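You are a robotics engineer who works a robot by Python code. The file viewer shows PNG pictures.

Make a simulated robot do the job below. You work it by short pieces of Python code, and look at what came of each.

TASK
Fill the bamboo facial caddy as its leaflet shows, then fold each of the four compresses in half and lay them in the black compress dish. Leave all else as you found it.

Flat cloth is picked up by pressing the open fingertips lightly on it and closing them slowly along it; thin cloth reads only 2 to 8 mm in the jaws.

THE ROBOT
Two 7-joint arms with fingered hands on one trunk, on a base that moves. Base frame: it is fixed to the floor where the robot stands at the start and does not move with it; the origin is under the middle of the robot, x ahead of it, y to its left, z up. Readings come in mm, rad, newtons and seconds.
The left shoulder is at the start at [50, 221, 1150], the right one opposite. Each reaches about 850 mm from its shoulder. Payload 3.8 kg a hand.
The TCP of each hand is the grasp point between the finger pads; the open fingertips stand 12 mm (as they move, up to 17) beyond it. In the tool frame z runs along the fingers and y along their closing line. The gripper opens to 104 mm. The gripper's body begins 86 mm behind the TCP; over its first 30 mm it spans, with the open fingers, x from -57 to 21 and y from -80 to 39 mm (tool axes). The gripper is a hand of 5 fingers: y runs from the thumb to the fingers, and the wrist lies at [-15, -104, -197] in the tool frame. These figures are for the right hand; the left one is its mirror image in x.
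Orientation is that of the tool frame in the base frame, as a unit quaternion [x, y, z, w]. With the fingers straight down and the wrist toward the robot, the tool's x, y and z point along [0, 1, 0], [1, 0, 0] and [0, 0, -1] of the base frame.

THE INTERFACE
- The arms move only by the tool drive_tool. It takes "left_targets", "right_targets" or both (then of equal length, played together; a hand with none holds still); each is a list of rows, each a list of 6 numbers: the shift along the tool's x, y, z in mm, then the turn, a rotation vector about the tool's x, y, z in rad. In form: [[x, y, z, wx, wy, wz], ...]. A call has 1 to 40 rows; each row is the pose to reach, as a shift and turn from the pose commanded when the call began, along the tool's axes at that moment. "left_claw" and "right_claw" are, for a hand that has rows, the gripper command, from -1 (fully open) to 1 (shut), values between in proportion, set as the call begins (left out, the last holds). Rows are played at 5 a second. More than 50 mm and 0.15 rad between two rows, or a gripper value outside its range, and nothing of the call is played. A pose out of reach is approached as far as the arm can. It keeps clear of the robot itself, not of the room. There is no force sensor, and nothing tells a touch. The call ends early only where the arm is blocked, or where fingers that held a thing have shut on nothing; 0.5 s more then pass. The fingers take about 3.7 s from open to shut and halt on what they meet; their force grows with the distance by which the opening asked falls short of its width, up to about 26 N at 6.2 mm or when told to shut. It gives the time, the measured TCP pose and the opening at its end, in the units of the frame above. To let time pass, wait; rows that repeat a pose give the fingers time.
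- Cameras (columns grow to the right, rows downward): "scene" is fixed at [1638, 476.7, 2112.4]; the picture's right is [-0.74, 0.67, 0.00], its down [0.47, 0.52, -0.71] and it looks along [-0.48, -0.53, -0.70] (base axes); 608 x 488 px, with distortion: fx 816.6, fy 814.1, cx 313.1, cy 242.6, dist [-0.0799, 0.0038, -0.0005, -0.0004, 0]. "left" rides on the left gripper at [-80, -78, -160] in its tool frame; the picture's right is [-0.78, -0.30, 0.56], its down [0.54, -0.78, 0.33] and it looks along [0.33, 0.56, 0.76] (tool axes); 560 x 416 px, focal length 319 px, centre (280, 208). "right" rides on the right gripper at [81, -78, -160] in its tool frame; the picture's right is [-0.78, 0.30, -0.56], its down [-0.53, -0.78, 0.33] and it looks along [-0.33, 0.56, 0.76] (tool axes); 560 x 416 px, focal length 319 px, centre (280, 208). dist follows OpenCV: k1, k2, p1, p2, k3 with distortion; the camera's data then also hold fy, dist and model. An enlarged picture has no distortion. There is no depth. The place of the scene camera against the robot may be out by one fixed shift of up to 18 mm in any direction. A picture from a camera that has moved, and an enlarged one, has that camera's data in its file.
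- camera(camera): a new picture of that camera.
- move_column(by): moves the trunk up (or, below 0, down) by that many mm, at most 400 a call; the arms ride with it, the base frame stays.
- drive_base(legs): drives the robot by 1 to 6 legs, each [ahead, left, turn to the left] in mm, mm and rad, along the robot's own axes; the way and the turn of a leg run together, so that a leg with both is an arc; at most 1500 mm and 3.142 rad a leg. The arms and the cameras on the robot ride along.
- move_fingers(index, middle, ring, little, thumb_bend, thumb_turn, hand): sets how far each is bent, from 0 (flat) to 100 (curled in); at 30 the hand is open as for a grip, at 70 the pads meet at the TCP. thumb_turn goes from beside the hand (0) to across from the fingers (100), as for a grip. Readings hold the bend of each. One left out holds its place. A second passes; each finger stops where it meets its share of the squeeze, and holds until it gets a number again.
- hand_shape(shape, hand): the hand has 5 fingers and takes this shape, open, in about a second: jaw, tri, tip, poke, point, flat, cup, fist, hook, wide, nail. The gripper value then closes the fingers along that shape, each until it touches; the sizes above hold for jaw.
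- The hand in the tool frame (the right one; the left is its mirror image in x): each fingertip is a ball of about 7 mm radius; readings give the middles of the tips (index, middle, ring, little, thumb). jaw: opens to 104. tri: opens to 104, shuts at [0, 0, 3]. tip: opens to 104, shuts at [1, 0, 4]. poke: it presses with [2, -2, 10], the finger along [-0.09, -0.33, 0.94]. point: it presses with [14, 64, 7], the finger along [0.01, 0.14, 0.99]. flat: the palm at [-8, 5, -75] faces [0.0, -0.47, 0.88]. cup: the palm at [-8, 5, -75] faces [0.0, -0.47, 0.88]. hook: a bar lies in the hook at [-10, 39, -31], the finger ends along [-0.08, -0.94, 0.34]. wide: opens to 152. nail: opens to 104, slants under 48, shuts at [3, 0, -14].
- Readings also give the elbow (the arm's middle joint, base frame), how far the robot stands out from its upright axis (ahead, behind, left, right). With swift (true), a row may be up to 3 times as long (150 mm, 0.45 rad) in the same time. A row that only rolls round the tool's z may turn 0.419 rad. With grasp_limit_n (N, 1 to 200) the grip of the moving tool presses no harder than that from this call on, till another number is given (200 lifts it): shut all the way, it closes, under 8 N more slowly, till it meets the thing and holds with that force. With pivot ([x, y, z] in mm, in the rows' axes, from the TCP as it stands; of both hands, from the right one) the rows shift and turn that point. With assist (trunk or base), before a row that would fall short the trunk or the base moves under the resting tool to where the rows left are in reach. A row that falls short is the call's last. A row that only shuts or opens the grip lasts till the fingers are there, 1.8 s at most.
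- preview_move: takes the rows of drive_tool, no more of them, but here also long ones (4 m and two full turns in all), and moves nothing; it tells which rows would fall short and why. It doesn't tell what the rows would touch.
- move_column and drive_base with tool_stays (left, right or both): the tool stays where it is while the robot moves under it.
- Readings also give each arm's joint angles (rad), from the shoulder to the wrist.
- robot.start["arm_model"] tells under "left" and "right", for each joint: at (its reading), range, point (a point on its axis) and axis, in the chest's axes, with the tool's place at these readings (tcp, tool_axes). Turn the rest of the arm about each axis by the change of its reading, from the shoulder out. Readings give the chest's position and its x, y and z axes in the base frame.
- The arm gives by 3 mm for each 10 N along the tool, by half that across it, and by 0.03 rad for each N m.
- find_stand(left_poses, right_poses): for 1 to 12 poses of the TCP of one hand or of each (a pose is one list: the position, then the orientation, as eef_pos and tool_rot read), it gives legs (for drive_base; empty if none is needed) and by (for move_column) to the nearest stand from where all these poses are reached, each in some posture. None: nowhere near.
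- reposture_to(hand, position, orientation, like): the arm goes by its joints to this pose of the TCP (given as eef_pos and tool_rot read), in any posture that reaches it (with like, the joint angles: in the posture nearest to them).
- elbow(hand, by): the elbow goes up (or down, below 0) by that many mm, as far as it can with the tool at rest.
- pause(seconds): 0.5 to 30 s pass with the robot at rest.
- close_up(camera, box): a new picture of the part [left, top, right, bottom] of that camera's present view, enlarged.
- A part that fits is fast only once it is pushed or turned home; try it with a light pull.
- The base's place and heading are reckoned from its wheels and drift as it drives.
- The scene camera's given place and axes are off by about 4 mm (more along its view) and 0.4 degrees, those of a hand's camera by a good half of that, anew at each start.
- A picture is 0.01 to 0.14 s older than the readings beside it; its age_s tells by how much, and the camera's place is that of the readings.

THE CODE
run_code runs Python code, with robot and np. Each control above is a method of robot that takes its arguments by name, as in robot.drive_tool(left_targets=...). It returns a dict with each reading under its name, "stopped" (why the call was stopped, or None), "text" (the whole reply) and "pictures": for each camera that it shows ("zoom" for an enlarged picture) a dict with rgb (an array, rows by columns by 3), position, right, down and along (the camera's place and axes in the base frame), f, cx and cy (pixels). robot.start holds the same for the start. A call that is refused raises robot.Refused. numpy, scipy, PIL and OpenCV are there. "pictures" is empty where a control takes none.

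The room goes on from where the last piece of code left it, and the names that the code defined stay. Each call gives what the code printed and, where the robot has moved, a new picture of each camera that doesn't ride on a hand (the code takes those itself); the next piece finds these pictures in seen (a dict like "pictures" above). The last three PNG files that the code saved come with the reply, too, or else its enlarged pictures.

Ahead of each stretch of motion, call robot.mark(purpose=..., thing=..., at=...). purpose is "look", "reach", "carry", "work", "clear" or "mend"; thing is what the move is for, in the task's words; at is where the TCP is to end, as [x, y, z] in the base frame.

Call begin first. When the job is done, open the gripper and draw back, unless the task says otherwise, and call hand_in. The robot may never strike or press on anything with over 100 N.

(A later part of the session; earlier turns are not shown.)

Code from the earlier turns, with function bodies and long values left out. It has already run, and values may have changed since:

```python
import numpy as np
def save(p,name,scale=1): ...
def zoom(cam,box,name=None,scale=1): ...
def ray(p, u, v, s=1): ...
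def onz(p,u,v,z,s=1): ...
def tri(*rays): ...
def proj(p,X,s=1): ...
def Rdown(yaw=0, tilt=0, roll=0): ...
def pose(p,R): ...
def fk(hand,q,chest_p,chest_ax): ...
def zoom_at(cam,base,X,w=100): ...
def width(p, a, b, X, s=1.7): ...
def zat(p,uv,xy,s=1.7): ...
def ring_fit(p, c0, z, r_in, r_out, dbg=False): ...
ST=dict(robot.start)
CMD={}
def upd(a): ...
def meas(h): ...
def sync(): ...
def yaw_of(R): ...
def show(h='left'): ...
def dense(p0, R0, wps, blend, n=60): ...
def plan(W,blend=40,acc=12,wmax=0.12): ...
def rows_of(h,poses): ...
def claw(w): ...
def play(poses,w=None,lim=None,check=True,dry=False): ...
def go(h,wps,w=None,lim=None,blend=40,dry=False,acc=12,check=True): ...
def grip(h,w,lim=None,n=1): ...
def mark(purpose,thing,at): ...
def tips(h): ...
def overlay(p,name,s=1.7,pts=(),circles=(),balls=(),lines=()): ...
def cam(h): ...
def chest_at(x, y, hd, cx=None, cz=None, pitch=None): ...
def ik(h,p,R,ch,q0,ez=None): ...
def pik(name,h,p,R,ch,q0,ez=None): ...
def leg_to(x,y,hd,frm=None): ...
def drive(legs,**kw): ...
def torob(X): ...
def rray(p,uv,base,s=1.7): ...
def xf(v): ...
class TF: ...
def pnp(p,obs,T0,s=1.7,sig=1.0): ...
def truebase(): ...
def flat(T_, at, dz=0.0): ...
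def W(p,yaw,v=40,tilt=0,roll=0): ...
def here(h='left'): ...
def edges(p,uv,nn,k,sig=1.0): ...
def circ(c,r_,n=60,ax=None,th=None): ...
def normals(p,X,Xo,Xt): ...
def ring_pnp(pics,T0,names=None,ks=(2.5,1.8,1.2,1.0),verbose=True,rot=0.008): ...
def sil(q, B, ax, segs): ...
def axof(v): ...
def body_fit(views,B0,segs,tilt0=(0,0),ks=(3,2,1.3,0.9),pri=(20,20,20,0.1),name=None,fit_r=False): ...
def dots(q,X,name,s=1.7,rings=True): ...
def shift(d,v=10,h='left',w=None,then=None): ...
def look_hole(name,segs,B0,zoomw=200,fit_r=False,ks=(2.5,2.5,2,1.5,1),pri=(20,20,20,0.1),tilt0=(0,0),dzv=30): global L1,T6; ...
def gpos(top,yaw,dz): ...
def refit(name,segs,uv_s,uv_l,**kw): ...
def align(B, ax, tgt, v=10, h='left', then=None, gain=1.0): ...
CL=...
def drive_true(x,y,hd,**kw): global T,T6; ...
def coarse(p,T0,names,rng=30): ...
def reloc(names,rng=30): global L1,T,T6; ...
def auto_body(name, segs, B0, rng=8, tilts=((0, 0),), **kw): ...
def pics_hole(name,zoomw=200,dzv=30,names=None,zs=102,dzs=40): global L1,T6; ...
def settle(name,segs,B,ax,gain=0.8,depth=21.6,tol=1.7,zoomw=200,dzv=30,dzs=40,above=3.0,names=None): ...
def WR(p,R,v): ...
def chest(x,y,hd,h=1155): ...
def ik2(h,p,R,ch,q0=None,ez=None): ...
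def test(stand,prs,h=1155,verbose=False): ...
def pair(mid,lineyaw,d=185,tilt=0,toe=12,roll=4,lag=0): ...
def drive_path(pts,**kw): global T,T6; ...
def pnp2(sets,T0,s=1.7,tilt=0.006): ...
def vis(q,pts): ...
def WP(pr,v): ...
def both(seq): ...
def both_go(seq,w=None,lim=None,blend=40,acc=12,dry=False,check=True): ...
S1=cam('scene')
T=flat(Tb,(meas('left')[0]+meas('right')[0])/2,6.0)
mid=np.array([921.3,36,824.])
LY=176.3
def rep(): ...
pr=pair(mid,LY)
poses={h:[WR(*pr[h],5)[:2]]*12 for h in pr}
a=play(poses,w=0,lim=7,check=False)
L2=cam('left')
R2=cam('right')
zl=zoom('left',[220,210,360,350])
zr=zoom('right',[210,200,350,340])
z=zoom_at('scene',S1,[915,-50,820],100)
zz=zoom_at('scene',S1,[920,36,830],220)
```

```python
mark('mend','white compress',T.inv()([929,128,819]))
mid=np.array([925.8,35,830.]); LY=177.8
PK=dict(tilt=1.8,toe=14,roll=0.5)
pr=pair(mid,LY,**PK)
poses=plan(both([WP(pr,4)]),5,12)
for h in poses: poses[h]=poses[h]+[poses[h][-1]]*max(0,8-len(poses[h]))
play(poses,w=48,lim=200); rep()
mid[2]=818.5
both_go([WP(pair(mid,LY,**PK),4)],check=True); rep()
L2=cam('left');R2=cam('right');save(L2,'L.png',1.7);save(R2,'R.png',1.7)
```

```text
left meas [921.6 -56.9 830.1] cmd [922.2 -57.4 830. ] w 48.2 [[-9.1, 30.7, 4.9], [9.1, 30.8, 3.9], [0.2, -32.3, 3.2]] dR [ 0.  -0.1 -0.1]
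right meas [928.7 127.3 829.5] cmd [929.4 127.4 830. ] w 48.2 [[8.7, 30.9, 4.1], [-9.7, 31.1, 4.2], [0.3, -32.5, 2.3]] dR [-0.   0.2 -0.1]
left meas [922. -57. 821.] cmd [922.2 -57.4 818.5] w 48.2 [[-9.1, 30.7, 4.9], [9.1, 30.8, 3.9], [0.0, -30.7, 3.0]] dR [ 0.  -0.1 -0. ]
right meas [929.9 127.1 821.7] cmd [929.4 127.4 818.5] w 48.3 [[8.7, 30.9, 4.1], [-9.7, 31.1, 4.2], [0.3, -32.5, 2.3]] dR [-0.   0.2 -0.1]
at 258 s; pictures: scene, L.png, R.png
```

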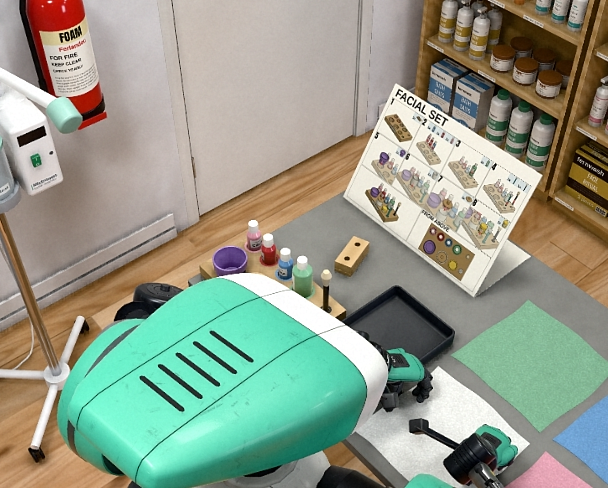

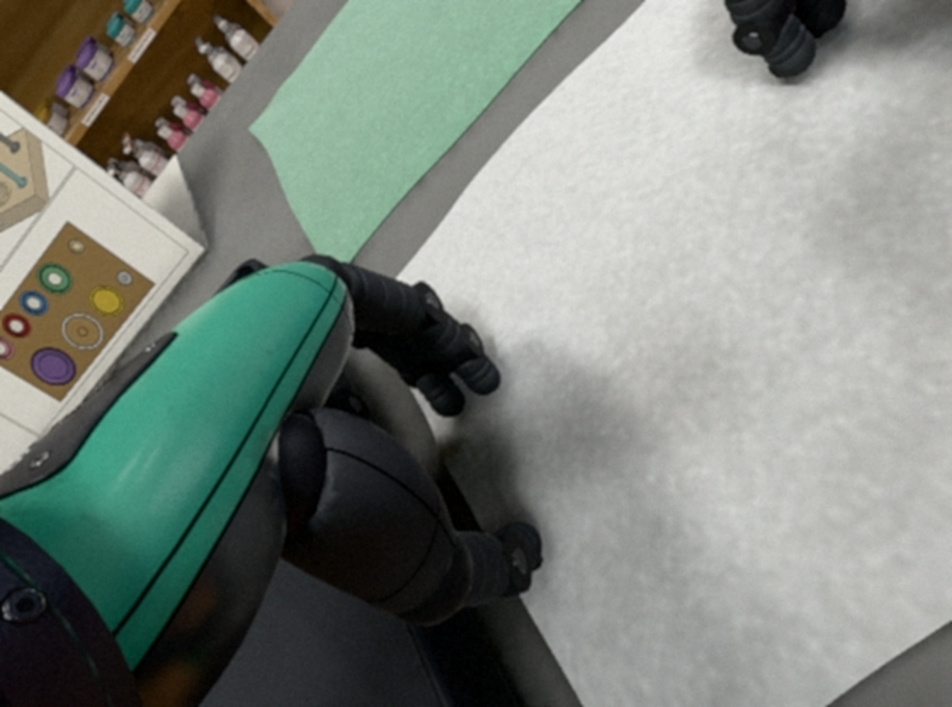

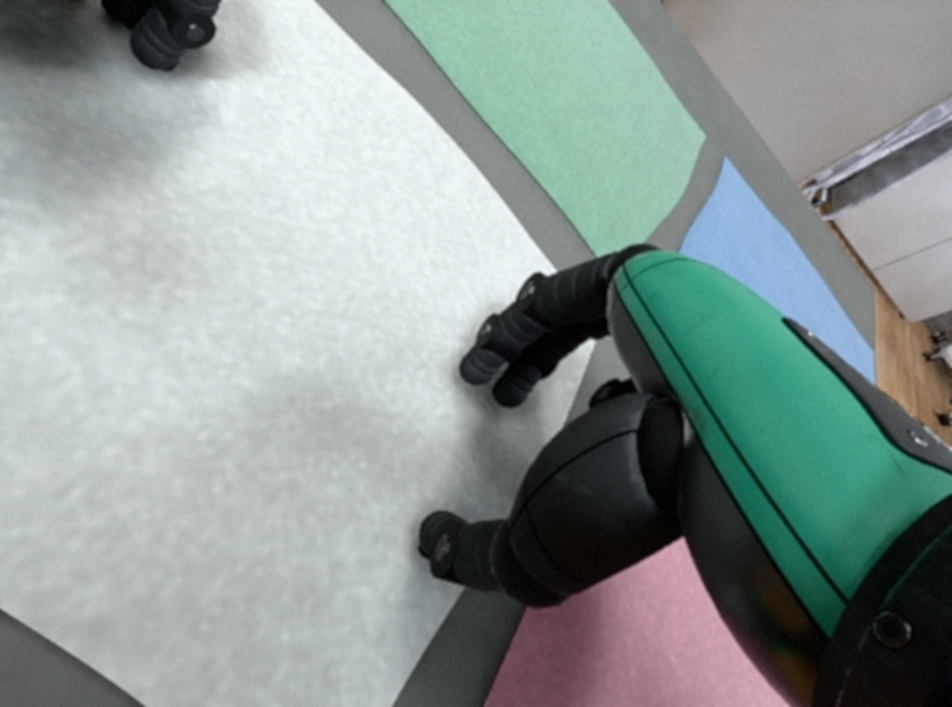

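```python
a=grip(['left','right'],0,lim=200,n=10); rep()
L2=cam('left');R2=cam('right');save(L2,'L.png',1.7);save(R2,'R.png',1.7)
zz=zoom_at('scene',S1,[920,36,830],220); overlay(zz,'Z.png',s=1.7,pts=[CL[k] for k in CL])
```

```text
STOPPED stopped in row 7 (left hand): the held thing left the tool; the commanded pose is now the measured one
left meas [922.1 -57.4 819.2] cmd [922.1 -57.4 819.2] w 0.0 [[-7.5, -2.4, 3.2], [9.2, -8.5, -1.2], [-1.4, -7.5, 0.1]] dR [0. 0. 0.]
right meas [931.4 126.3 822. ] cmd [931.4 126.3 822. ] w 0.0 [[8.3, -3.8, 2.4], [-8.9, -4.6, 1.9], [0.3, -16.4, 2.2]] dR [0. 0. 0.]
at 262 s; pictures: scene, L.png, R.png, Z.png
```

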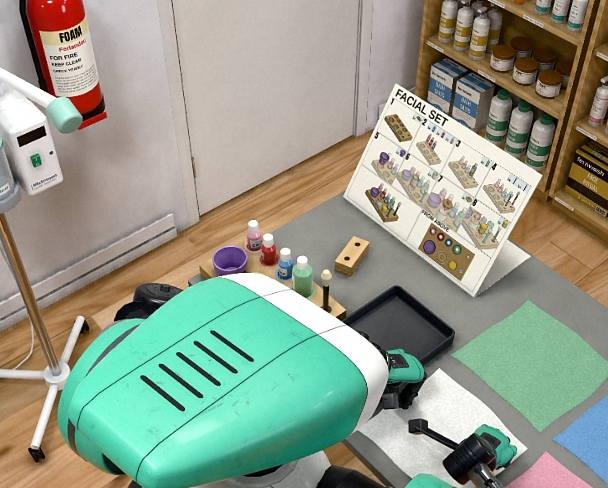

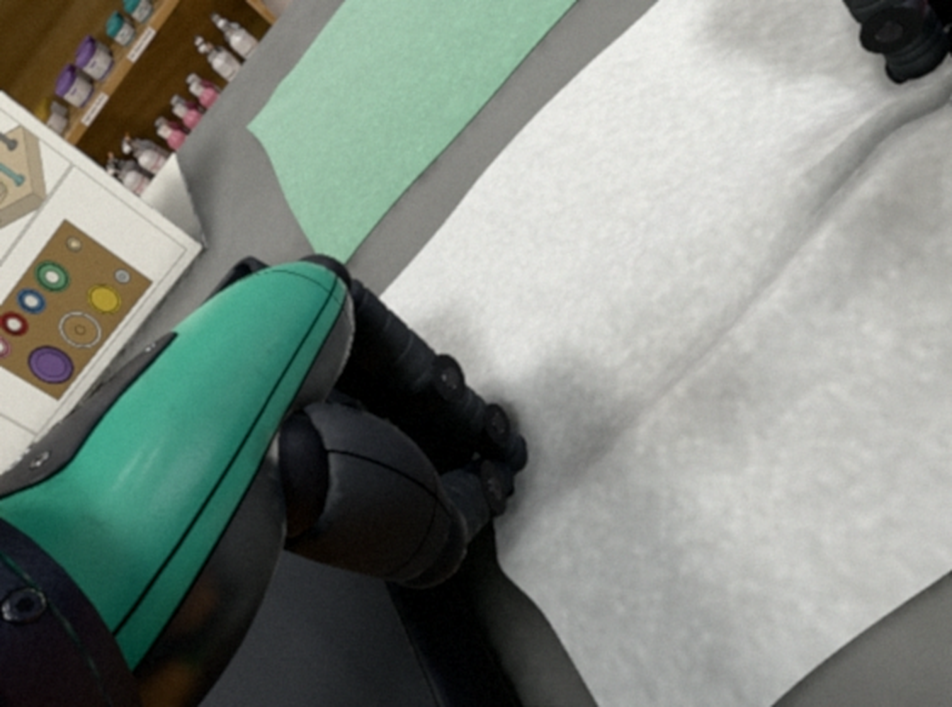

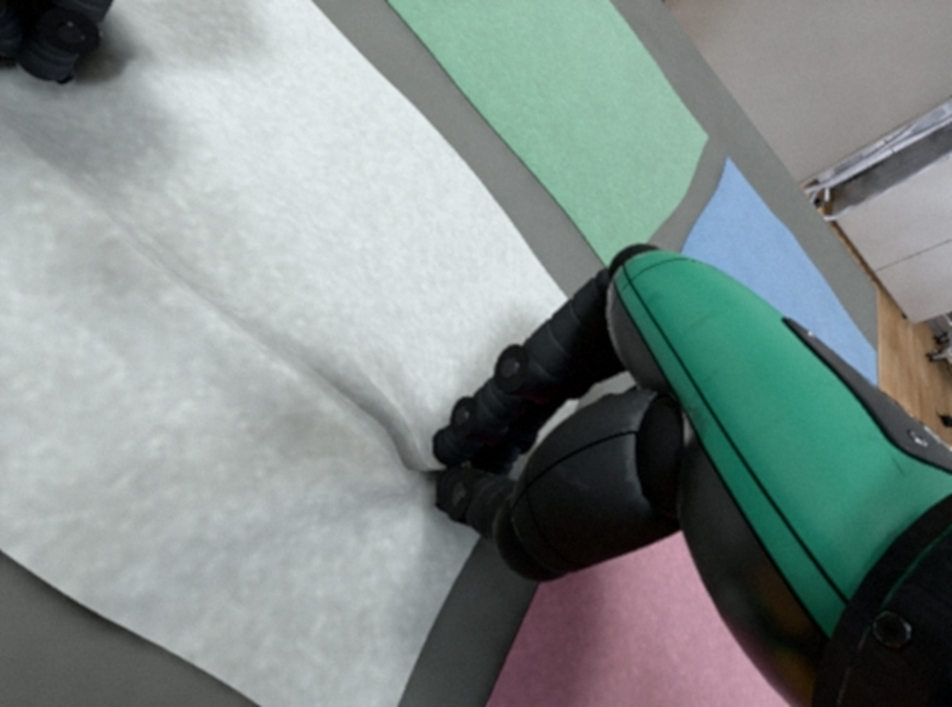

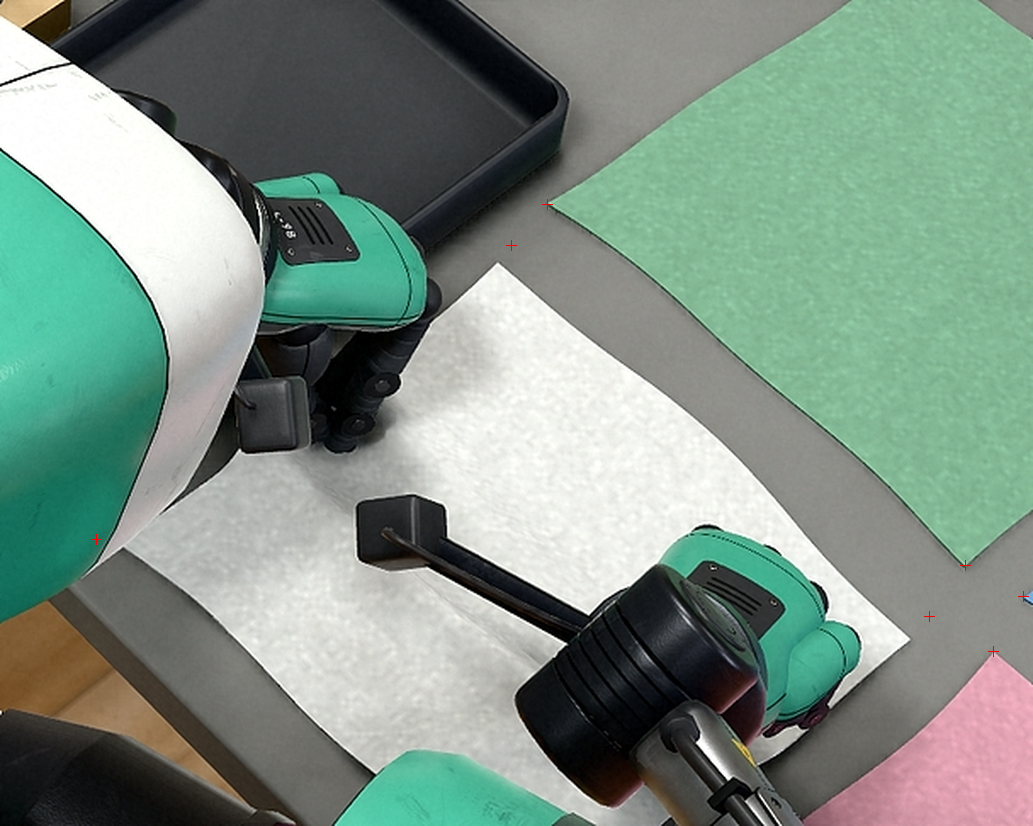

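```python
zl=zoom('left',[220,210,360,350]);save(zl,'L.png',1.5)
zr=zoom('right',[210,210,350,350]);save(zr,'R.png',1.5)
z=zoom('right',[0,0,100,100]); save(z,'Z.png',1.4)
print(a['text'])
```

```text
time_s: 262.1
left_eef_pos: [973.2, -42.4, 813.2]
left_tool_rot: [-0.655, 0.755, 0.012, -0.009]
left_grip_width: 0.0
left_shape: tri
left_bend: [71.0, 75.0, 100.0, 100.0, 65.0, 100.0]
left_fingertips: [[-7.5, -2.4, 3.2], [9.2, -8.5, -1.2], [24.5, -4.7, -66.5], [37.0, -5.5, -69.9], [-1.4, -7.5, 0.1]]
left_joint angles: [0.955, 0.602, -1.461, 1.628, 0.552, -0.785, 0.756]
left_elbow: [1343.9, -246.9, 1098.1]
right_eef_pos: [956.6, 140.7, 816.0]
right_tool_rot: [0.819, -0.573, -0.006, 0.014]
right_grip_width: 0.0
right_shape: tri
right_bend: [72.0, 73.0, 100.0, 100.0, 62.0, 100.0]
right_fingertips: [[8.3, -3.8, 2.4], [-8.9, -4.6, 1.9], [-26.0, -3.5, -65.6], [-36.7, -5.1, -71.5], [0.3, -16.4, 2.2]]
right_joint angles: [0.525, 0.841, -1.107, 1.979, 0.161, -1.162, 1.241]
right_elbow: [1124.9, 510.1, 1069.0]
left joints allow a turn about the tool's z of: [0.524, -2.443]
right joints allow a turn about the tool's z of: [1.745, -4.014]
trunk travel left (down, up): [-326.0, 130.0]
robot x, y, heading: [1410.9, 175.7, -2.741]
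stands out: [540.0, 380.0, 430.0, 500.0]
chest position: [1428.6, 181.6, 1255.0]
chest axes: [[-0.9193, -0.3908, -0.0458], [0.3912, -0.9203, -0.0001], [-0.0421, -0.018, 0.9989]]
stopped in row 7 (left hand): the held thing left the tool; the commanded pose is now the measured one
at 262 s; pictures: L.png, R.png, Z.png
```

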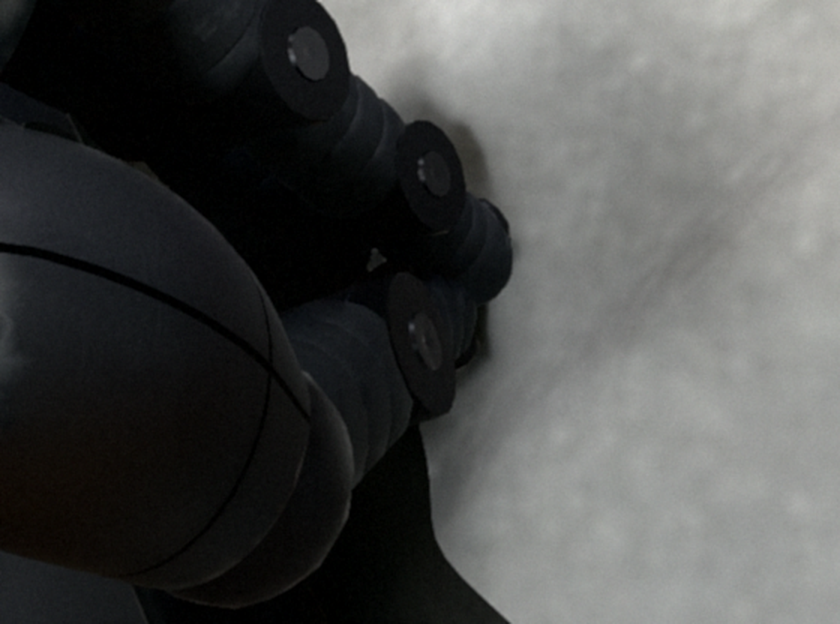

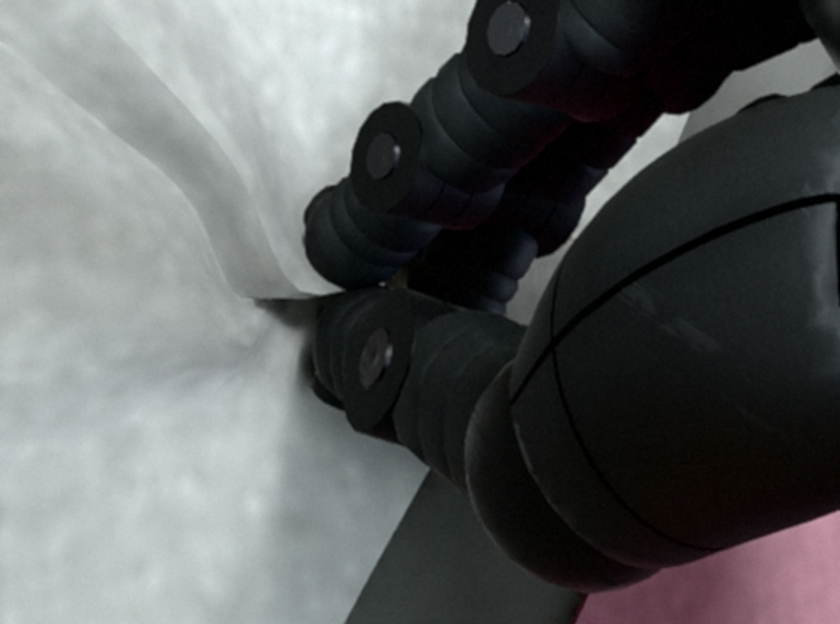

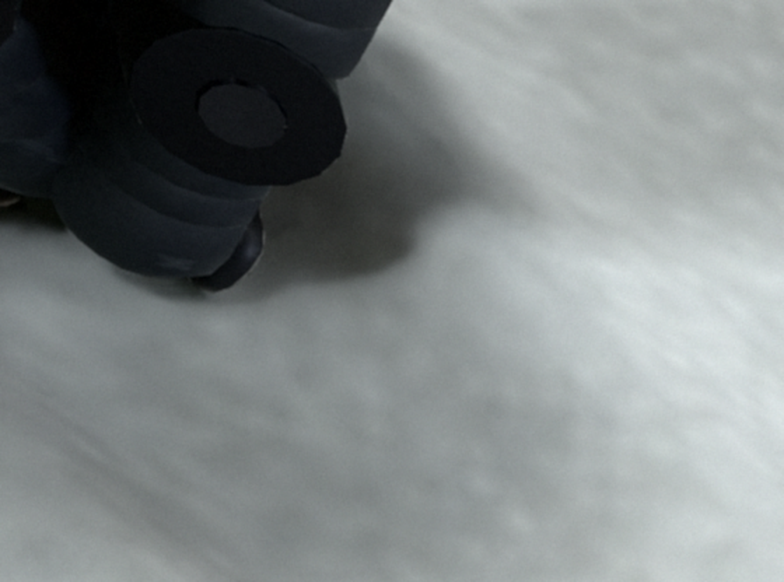

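```python
print('w1',onz(zz,498,263,814,1.7),'w3',onz(zz,909,639,814,1.7))
for uv in[(128,550),(180,592),(250,660),(372,775),(185,497),(235,455),(435,320),(800,762)]: print(uv,onz(zz,*uv,814,1.7))
cl=T.cam(L2);cr=T.cam(R2)
print('left cam')
for uv in[(497,560),(540,605),(597,706),(775,706),(950,575),(385,300),(660,0)]: print(uv,onz(cl,*uv,812,1.7))
print('ridge')
for uv in[(520,520),(640,410),(800,225)]: print(uv,onz(cl,*uv,820,1.7))
print('right cam')
for uv in[(0,548),(255,705),(400,705),(480,538),(565,295),(315,0)]: print(uv,onz(cr,*uv,812,1.7))
for uv in[(0,110),(200,285),(330,380),(410,465)]: print(uv,onz(cr,*uv,820,1.7))
for h in('left','right'): print(h,[T(t) for t in tips(h)[[0,1,4]]])
```

```text
w1 [807.8 -70.9 814. ] w3 [824.6 159.4 814. ]
(128, 550) [1024.8  -75.7  814. ]
(180, 592) [1022.9  -48.1  814. ]
(250, 660) [1024.1   -8.1  814. ]
(372, 775) [1024.9   57.9  814. ]
(185, 497) [990.2 -78.  814. ]
(235, 455) [960.8 -78.4 814. ]
(435, 320) [849.9 -68.9 814. ]
(800, 762) [898.9 164.3 814. ]
left cam
(497, 560) [950.4 -77.  812. ]
(540, 605) [970.6 -72.6 812. ]
(597, 706) [1000.6  -74.3  812. ]
(775, 706) [1024.2  -36.   812. ]
(950, 575) [1025.9   12.7  812. ]
(385, 300) [814.3 -55.7 812. ]
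(660, 0) [822.1 123.5 812. ]
ridge
(520, 520) [949.9 -59.4 820. ]
(640, 410) [952.   -7.9 820. ]
(800, 225) [946.2  61.9 820. ]
right cam
(0, 548) [1026.    43.7  812. ]
(255, 705) [1023.   114.4  812. ]
(400, 705) [1003.7  151.2  812. ]
(480, 538) [947.4 150.  812. ]
(565, 295) [818.3 131.2 812. ]
(315, 0) [801.3 -46.4 812. ]
(0, 110) [948.8 -42.3 820. ]
(200, 285) [948.9  25.6 820. ]
(330, 380) [944.   72.8 820. ]
(410, 465) [948.  110.9 820. ]
left [array([926.4, -50.8, 815.9]), array([927.7, -68.6, 820.1]), array([929.6, -58.1, 818.9])]
right [array([936.7, 118.9, 819.5]), array([934. , 135.9, 819.9]), array([947.4, 129.3, 819.3])]
at 262 s; pictures: none, as the robot has not moved
```

```python
pl,Rl=here('left'); pr_,Rr=here('right')
wl=[WR(pl+[0,0,12],Rl,5),WR([925,-43,840],Rl,6)]
wr=[WR(pr_+[0,0,12],Rr,5),WR(pr_+[0,0,24],Rr,6)]
poses=plan({'left':wl,'right':wr},5,12)
print(len(poses['left']))
a=play(poses,w={'left':48}); rep()
L2=cam('left');R2=cam('right');save(L2,'L.png',1.7);save(R2,'R.png',1.7)
zz=zoom_at('scene',S1,[920,36,830],220); overlay(zz,'Z.png',s=1.7,pts=[CL[k] for k in CL])
```

```text
6
left meas [924.5 -43.2 839.7] cmd [925. -43. 840.] w 47.4 [[-8.3, 31.0, 3.9], [8.4, 31.7, 4.1], [-0.2, -32.3, 2.9]] dR [ 0.1 -0.1 -0. ]
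right meas [930.  126.6 844.6] cmd [931.4 126.3 846. ] w 0.0 [[8.3, -3.8, 2.4], [-8.9, -4.6, 1.9], [-0.7, -14.0, 1.7]] dR [ 0.  0. -0.]
at 264 s; pictures: scene, L.png, R.png, Z.png
```

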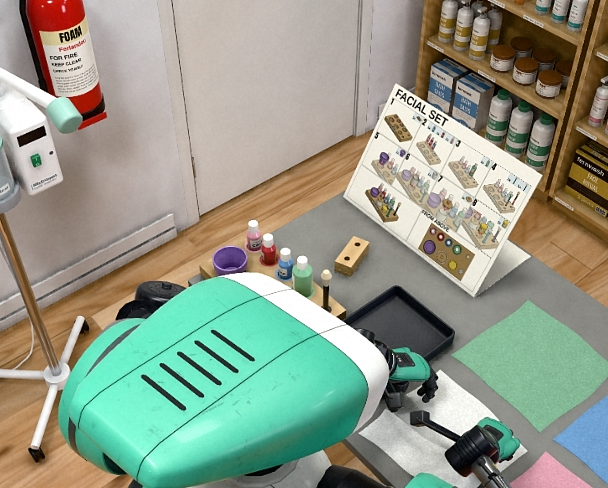

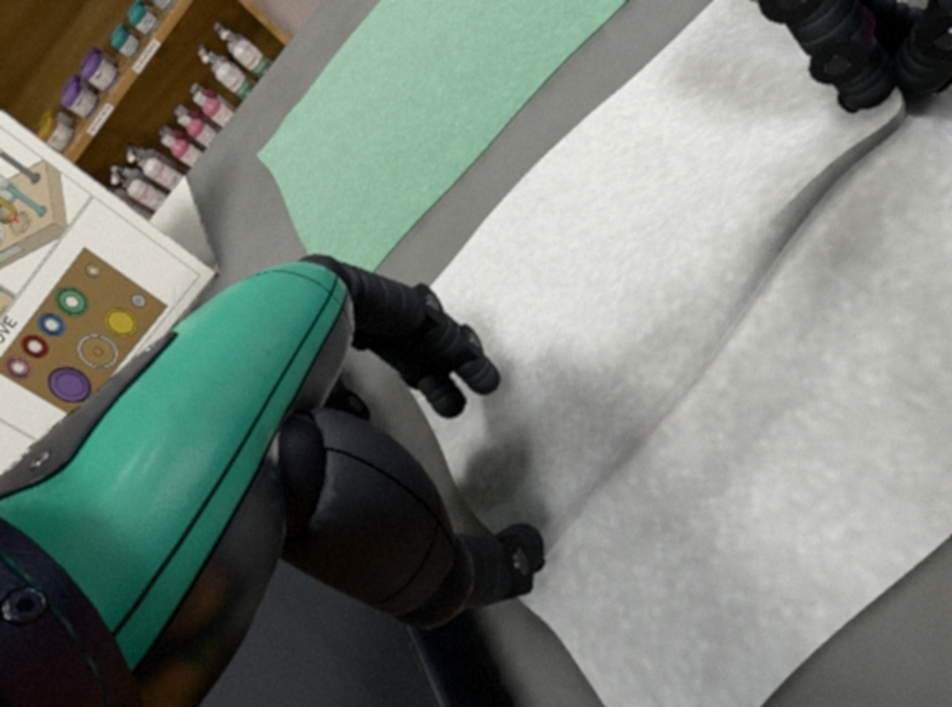

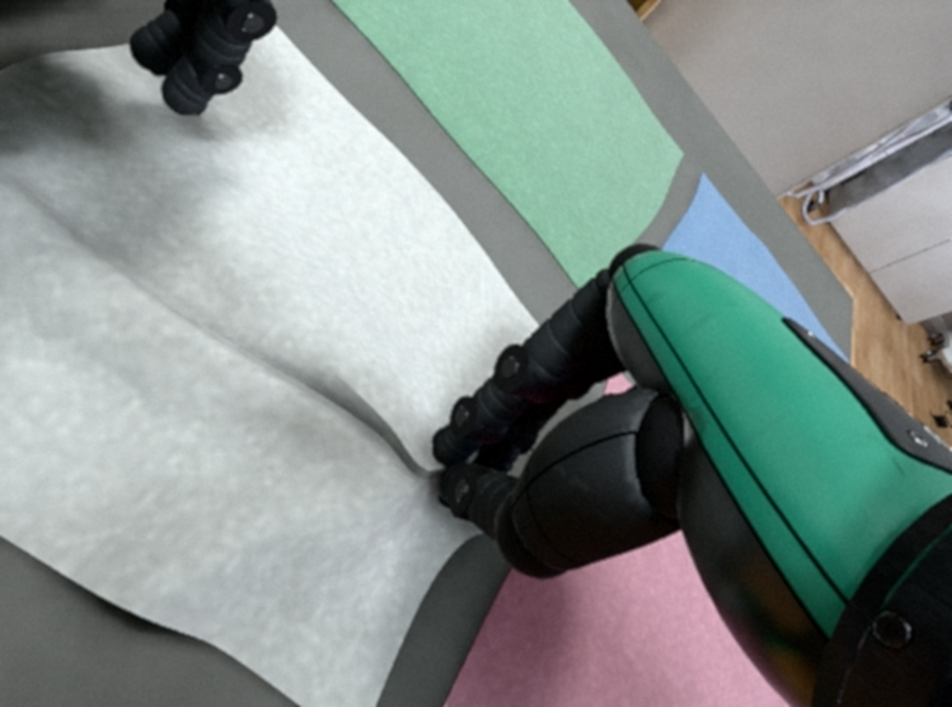

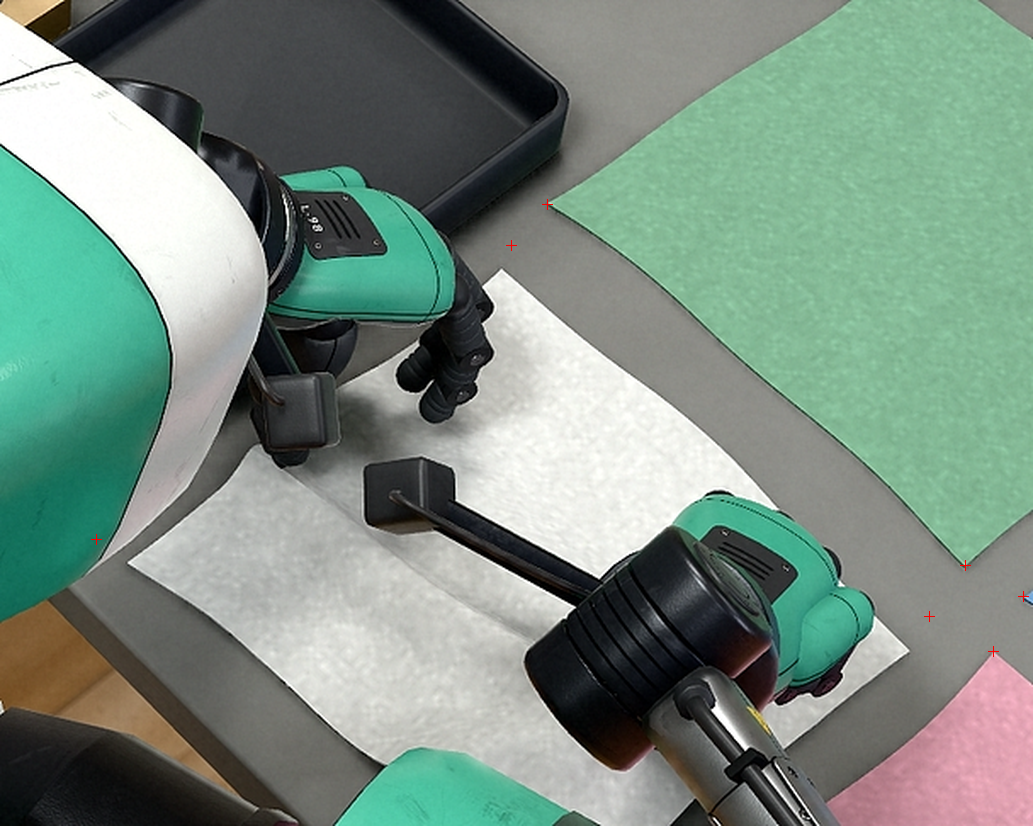

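```python
print('w1',onz(zz,500,269,814,1.7),'w2',onz(zz,128,564,814,1.7),'w3',onz(zz,908,651,814,1.7))
for uv in[(258,446),(400,362),(340,385)]: print(uv,onz(zz,*uv,814,1.7),onz(zz,*uv,824,1.7))
cl=T.cam(L2);cr=T.cam(R2)
for uv in[(0,537),(205,643),(300,705),(378,705),(420,610),(535,320)]: print(uv,onz(cr,*uv,813,1.7))
print(tri(ray(cl,903,105,1.7),ray(cr,428,472,1.7)))
print([T(t) for t in tips('right')[[0,1,4]]])
zr=zoom('left',[470,0,560,100]);save(zr,'L.png',1.5)
zr=zoom('right',[210,210,350,350]);save(zr,'R.png',1.5)
```

```text
w1 [809.6 -68.2 814. ] w2 [1029.3  -71.1  814. ] w3 [829.3 162.4 814. ]
(258, 446) [950.7 -75.2 814. ] [955.9 -70.9 824. ]
(400, 362) [876.7 -64.3 814. ] [882.5 -60.1 824. ]
(340, 385) [903.8 -73.2 814. ] [909.4 -69.  824. ]
(0, 537) [1022.9   39.4  813. ]
(205, 643) [1016.2   98.5  813. ]
(300, 705) [1015.2  132.9  813. ]
(378, 705) [1003.3  155.7  813. ]
(420, 610) [972.2 153.  813. ]
(535, 320) [822.4 132.9 813. ]
(array([943.7, 119. , 839.5]), [0.6, 0.6])
[array([935.4, 119.2, 842.1]), array([932.6, 136.2, 842.5]), array([943.5, 130.1, 842.5])]
at 264 s; pictures: L.png, R.png
```

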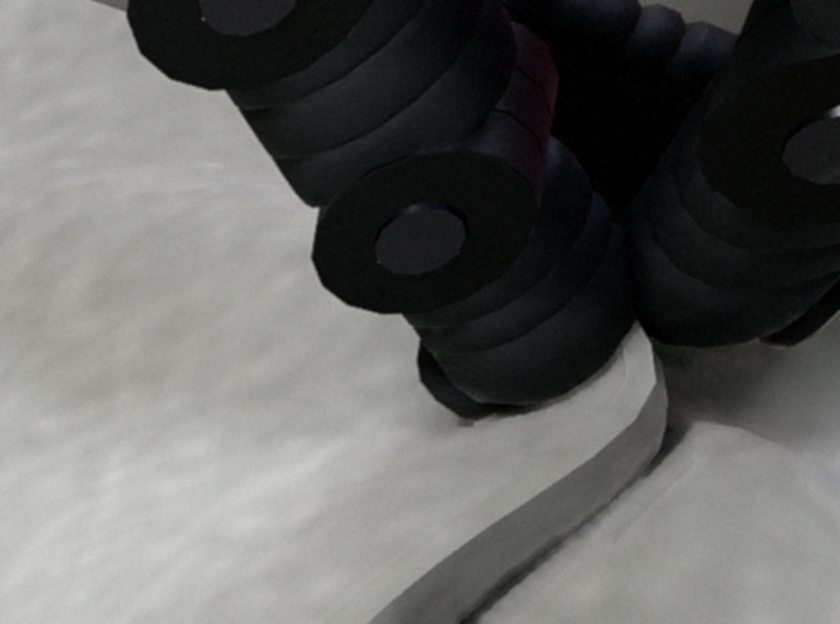

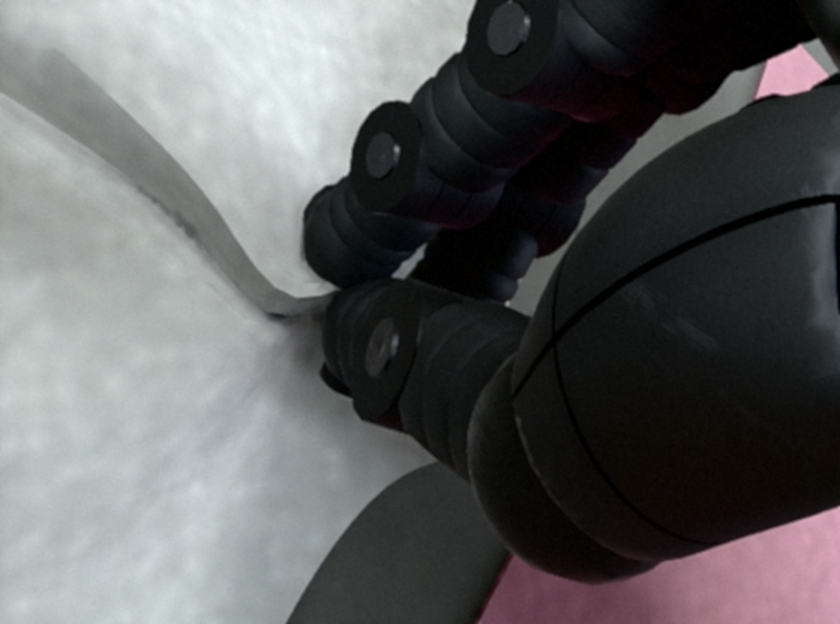

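```python
a=go('left',[WR([921,-43,829],Rl,8),WR([921,-43,818.2],Rl,4)],blend=5); rep()
a=grip('left',22,n=5); rep()
L2=cam('left');R2=cam('right');save(L2,'L.png',1.7)
z=zoom('right',[0,0,160,120]); save(z,'R.png',1.5)
```

```text
left meas [920.5 -42.6 820.5] cmd [921.  -43.  818.2] w 47.8 [[-8.3, 31.0, 3.9], [8.4, 31.7, 4.1], [-0.3, -32.8, 2.9]] dR [ 0.2 -0.  -0. ]
right meas [930.2 126.6 845. ] cmd [931.4 126.3 846. ] w 0.0 [[8.3, -3.8, 2.4], [-8.9, -4.6, 1.9], [-0.7, -14.0, 1.7]] dR [-0.1  0.1  0. ]
STOPPED stopped in row 3 (left hand): the held thing left the tool; the commanded pose is now the measured one
left meas [920.1 -42.1 821.4] cmd [920.1 -42.1 821.4] w 22.2 [[-8.3, 23.7, 5.2], [8.8, 19.0, 3.5], [0.0, -18.8, 2.7]] dR [0. 0. 0.]
right meas [929.8 126.7 844.7] cmd [929.8 126.7 844.7] w 0.0 [[8.3, -3.8, 2.4], [-8.9, -4.6, 1.9], [-0.7, -14.0, 1.7]] dR [0. 0. 0.]
at 267 s; pictures: scene, L.png, R.png
```

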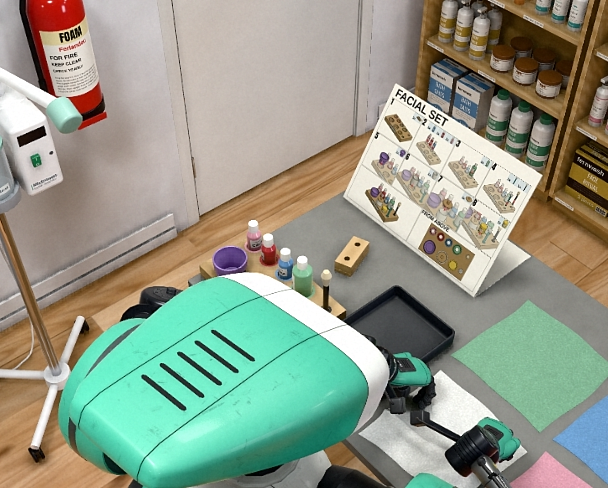

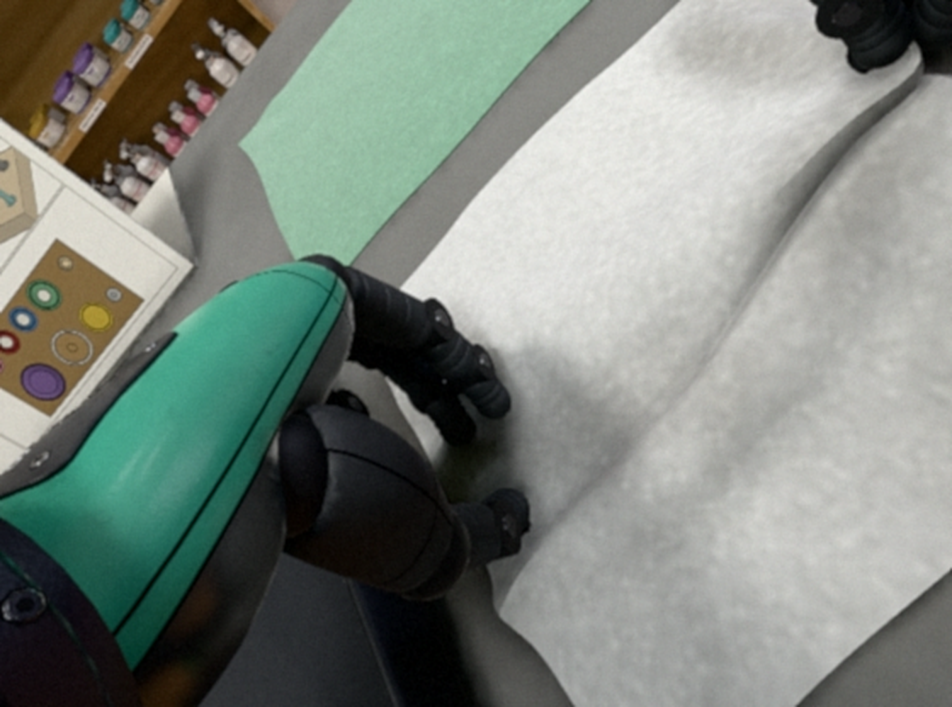

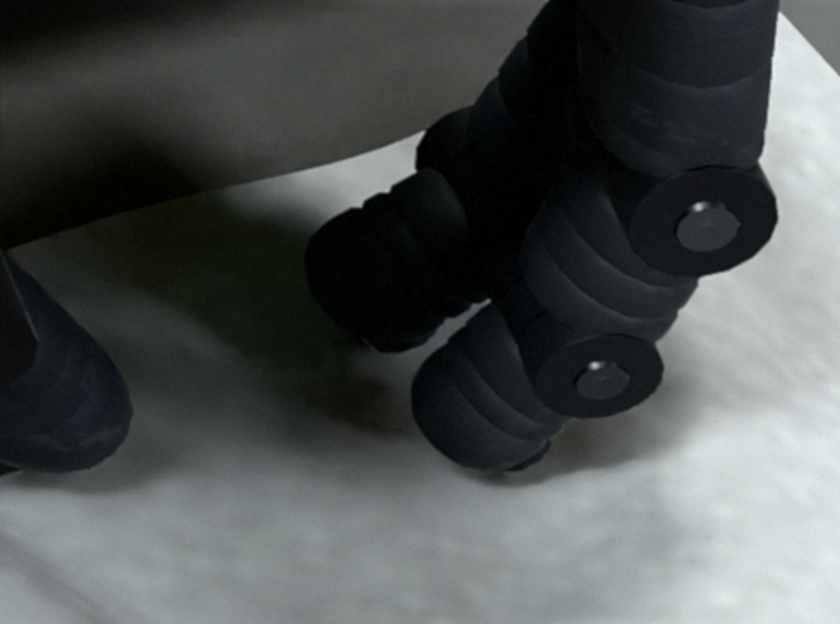

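```python
zz=zoom_at('scene',S1,[920,-20,820],160); overlay(zz,'Z.png',s=1.7,pts=[CL[k] for k in CL]+[[809.6,-68.2,814],[1029.3,-71.1,814]])
print([T(t) for t in tips('left')[[0,1,4]]]); print(ST['left_bend'])
z=zoom('left',[230,220,380,400]); save(z,'L.png',1.5)
```

```text
[array([899.5, -27.5, 817. ]), array([899.3, -45.2, 818.5]), array([938. , -47.3, 818.1])]
[56.0, 61.0, 95.0, 96.0, 62.0, 100.0]
at 267 s; pictures: Z.png, L.png
```

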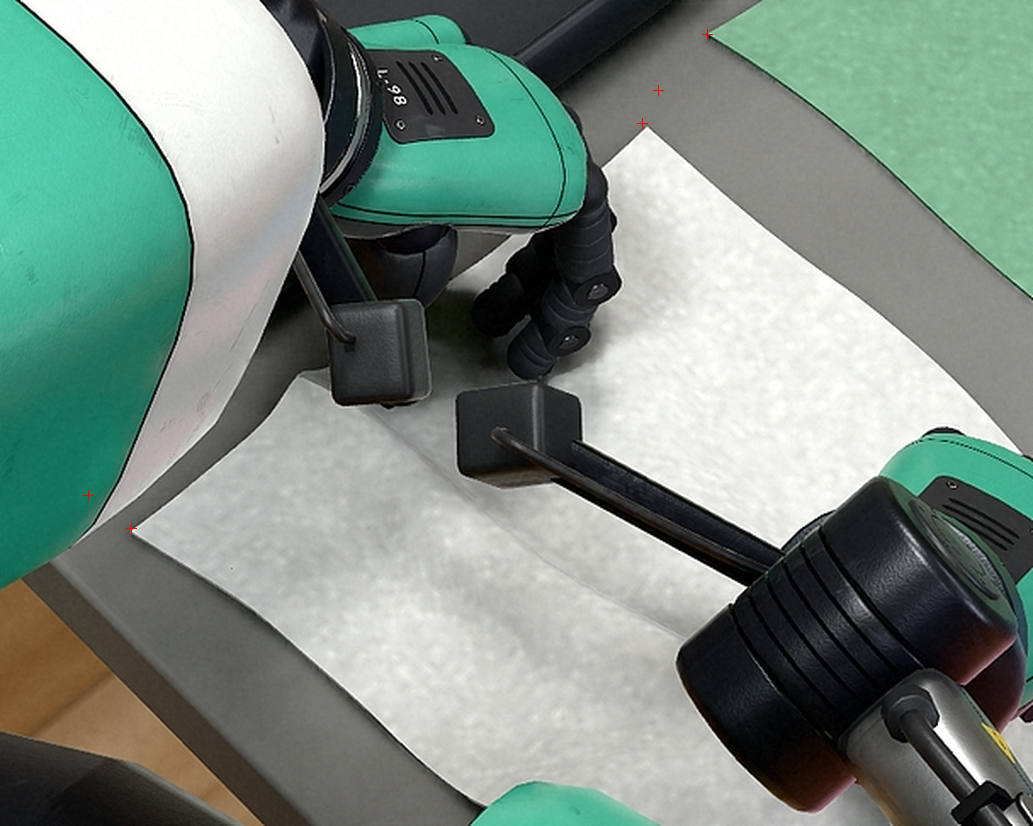

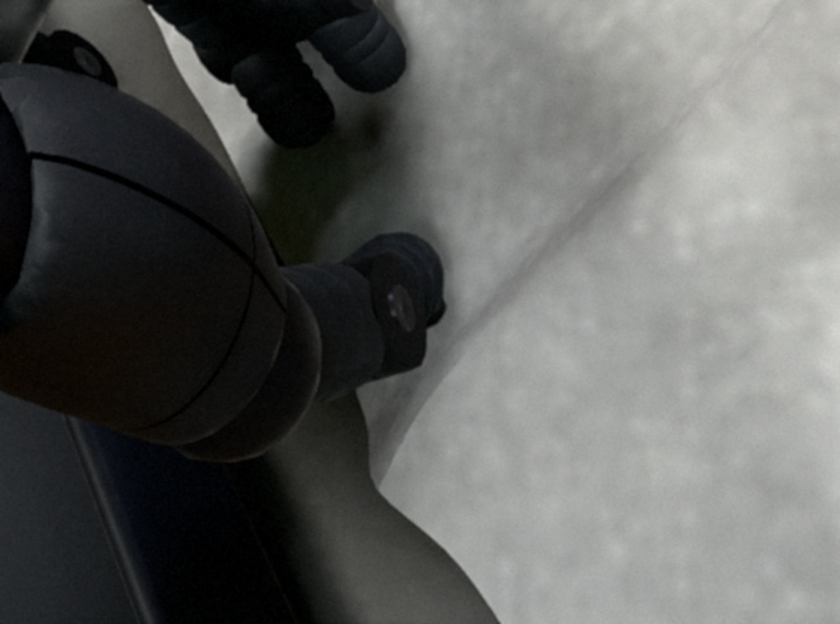

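```python
def Rp(h,LY,tilt=1.5,toe=14,roll=0.5): return pair([0,0,0],LY,tilt=tilt,toe=toe,roll=roll)[h][1]
Rl=Rp('left',LY,tilt=1.3)
pl,_=here('left')
poses=plan({'left':[WR(pl+[0,0,16],Rl,8),WR([929,-43,838],Rl,3)]},5,12)
poses['left']+= [poses['left'][-1]]*max(0,9-len(poses['left']))
a=play(poses,w=72)
a=go('left',[WR([929,-43,826],Rl,8),WR([929,-43,818.8],Rl,4)],blend=5); rep()
a=grip('left',100,n=5); rep()
L2=cam('left');save(L2,'L.png',1.7)
zz=zoom_at('scene',S1,[920,-20,820],160); overlay(zz,'Z.png',s=1.7,pts=[CL[k] for k in CL]+[[809.6,-68.2,814],[1029.3,-71.1,814]])
```

```text
left meas [929.6 -42.7 820.8] cmd [929.  -43.  818.8] w 73.0 [[-8.0, 43.0, 4.2], [9.3, 43.0, 3.7], [-0.1, -45.8, 3.0]] dR [ 0.4  0.2 -0.1]
right meas [930.4 126.8 845. ] cmd [929.8 126.7 844.7] w 0.0 [[8.3, -3.8, 2.4], [-8.9, -4.6, 1.9], [-0.7, -14.0, 1.7]] dR [-0.1  0.1  0.1]
left meas [929.8 -43.  819.3] cmd [929.  -43.  818.8] w 91.4 [[-8.9, 50.9, 5.4], [8.7, 53.4, 3.4], [-0.4, -56.9, 2.8]] dR [-0.1  0.  -0. ]
right meas [930.4 126.6 845.1] cmd [929.8 126.7 844.7] w 0.0 [[8.3, -3.8, 2.4], [-8.9, -4.6, 1.9], [-0.7, -14.0, 1.7]] dR [-0.1  0.1  0.1]
at 273 s; pictures: scene, L.png, Z.png
```

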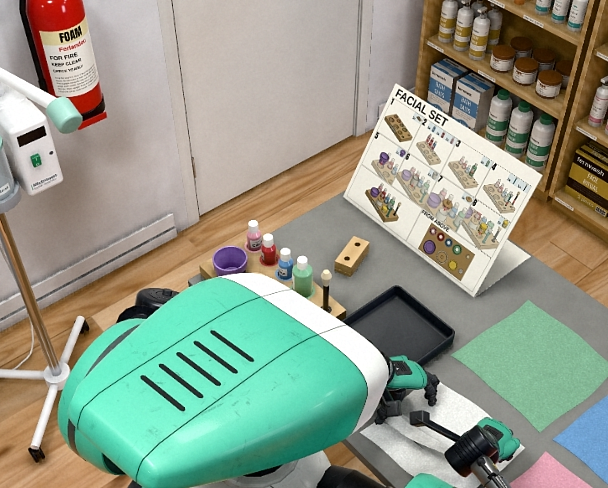

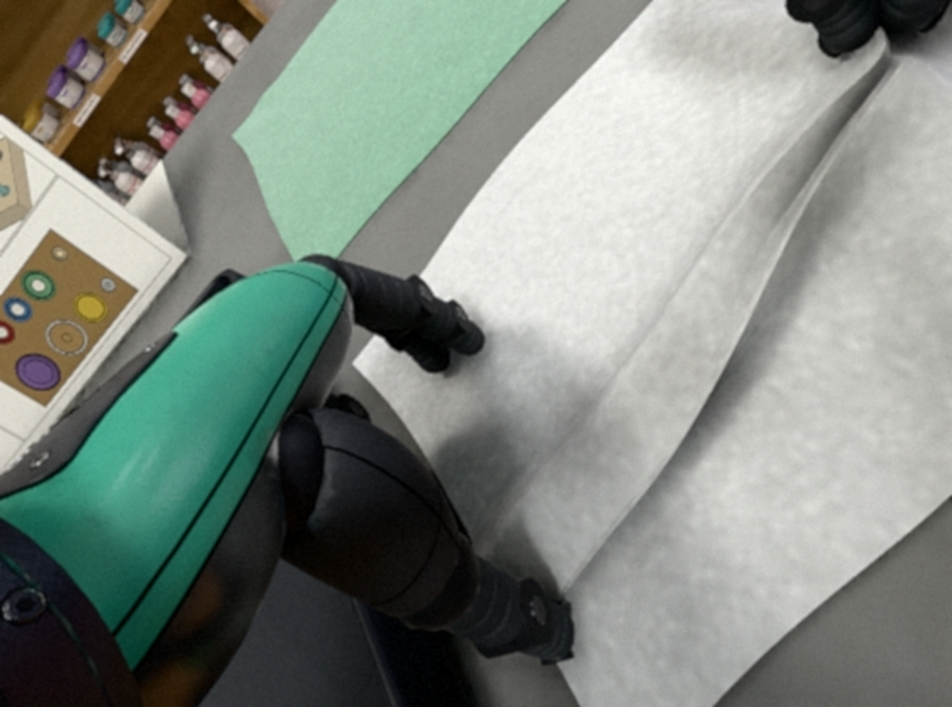

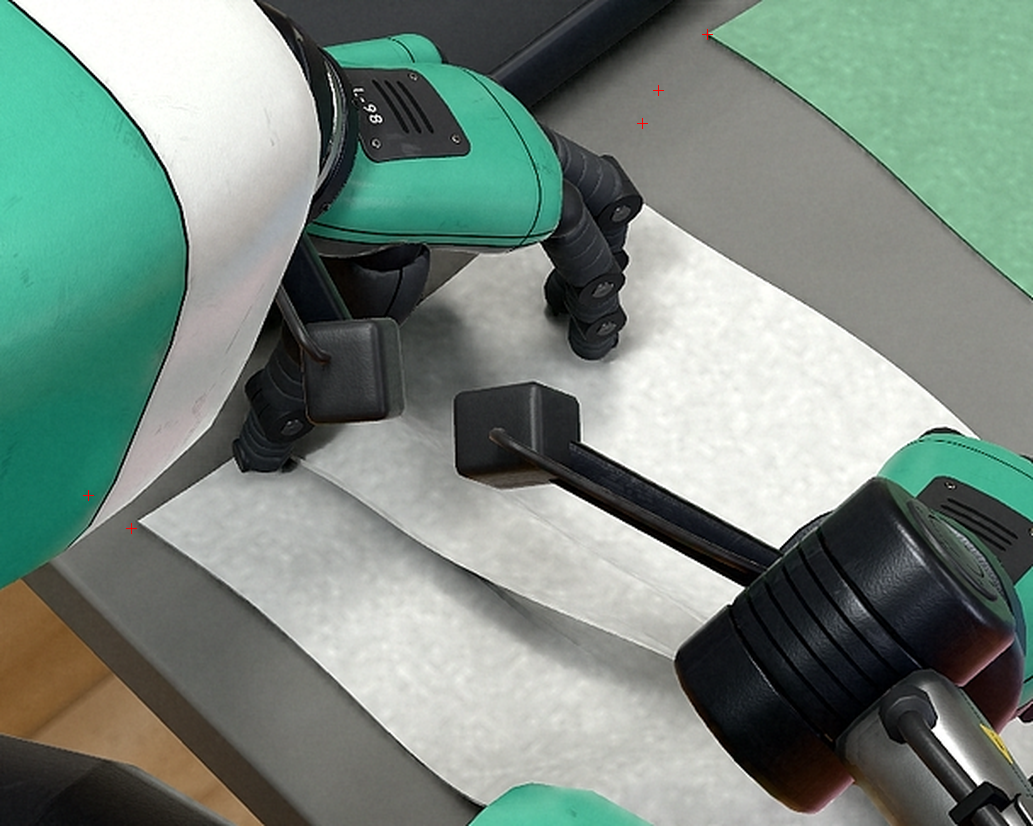

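```python
cl=T.cam(L2)
print('w1',onz(cl,355,363,812,1.7),'w2',onz(zz,139,521,814,1.7))
for uv in[(480,550),(620,370),(760,190)]: print('crease',onz(cl,*uv,814,1.7))
for uv in[(565,595),(680,445),(780,250)]: print('lip',onz(cl,*uv,824,1.7))
print([T(t) for t in tips('left')[[0,1,4]]])
ft=np.array(ST['left_fingertips'])[[0,1]].mean(0); ft[2]=np.array(ST['left_fingertips'])[[0,1],2].max()
F0=T(tips('left')[[0,1]].mean(0))
Rl2=Rp('left',LY,tilt=-9)
def atF(F,R,v): return WR(np.array(F)-R@ft,R,v)
wps=[atF([F0[0],F0[1],815.3],Rl2,5),atF([F0[0]-48,F0[1]+3,815.3],Rl2,4)]
print(F0,[T(w[0]) for w in wps])
go('left',wps,blend=3,dry=True)
```

```text
w1 [837.  -71.9 812. ] w2 [1026.   -71.5  814. ]
crease [952.  -65.2 814. ]
crease [941.9  11.2 814. ]
crease [932.4  83.1 814. ]
lip [984.7 -45.2 824. ]
lip [976.7   7.3 824. ]
lip [956.7  66.1 824. ]
[array([883.2, -20.2, 815.2]), array([876. , -36.4, 817.2]), array([984.4, -58.4, 815.1])]
[879.6 -28.3 816.2] [array([928.2, -42.9, 828.5]), array([880.2, -39.9, 828.5])]
26 rows every row is in reach
left fingertips at the last pose, as now bent (base frame): [[882.0, -15.0, 808.0], [877.0, -33.0, 808.0], [923.0, -58.0, 879.0], [923.0, -70.0, 884.0], [986.0, -40.0, 827.0]]
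at 273 s; pictures: scene
```

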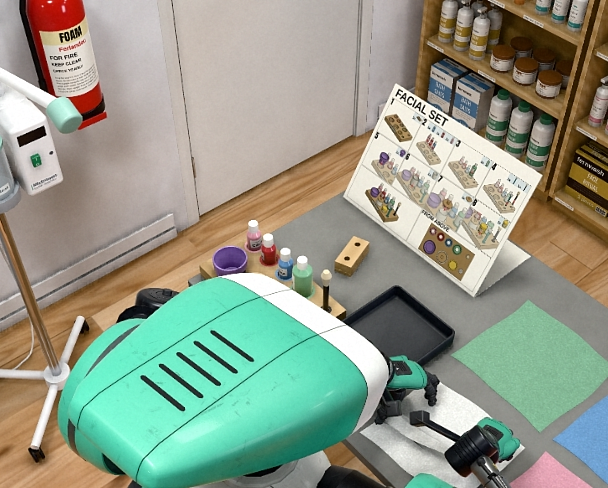

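```python
ft[2]=4.2
wps=[atF([F0[0],F0[1],815.2],Rl2,6),atF([F0[0]-48,F0[1]+3,815.2],Rl2,5)]
mark('mend','white compress',wps[-1][0])
go('left',wps,blend=3); rep()
L2=cam('left');save(L2,'L.png',1.7)
zz=zoom_at('scene',S1,[900,10,820],190); overlay(zz,'Z.png',s=1.7,pts=[CL[k] for k in CL]+[[809.6,-68.2,814],[1029.3,-71.1,814]])
```

```text
left meas [882.1 -39.  829. ] cmd [880.4 -39.9 827.3] w 96.6 [[-7.7, 54.8, 3.8], [9.3, 57.6, 4.1], [-0.4, -56.9, 2.8]] dR [-1.  -0.1  0.3]
right meas [931.2 126.6 845.4] cmd [929.8 126.7 844.7] w 0.0 [[8.3, -3.8, 2.4], [-8.9, -4.6, 1.9], [-0.7, -14.0, 1.7]] dR [-0.1  0.1  0.1]
at 278 s; pictures: scene, L.png, Z.png
```

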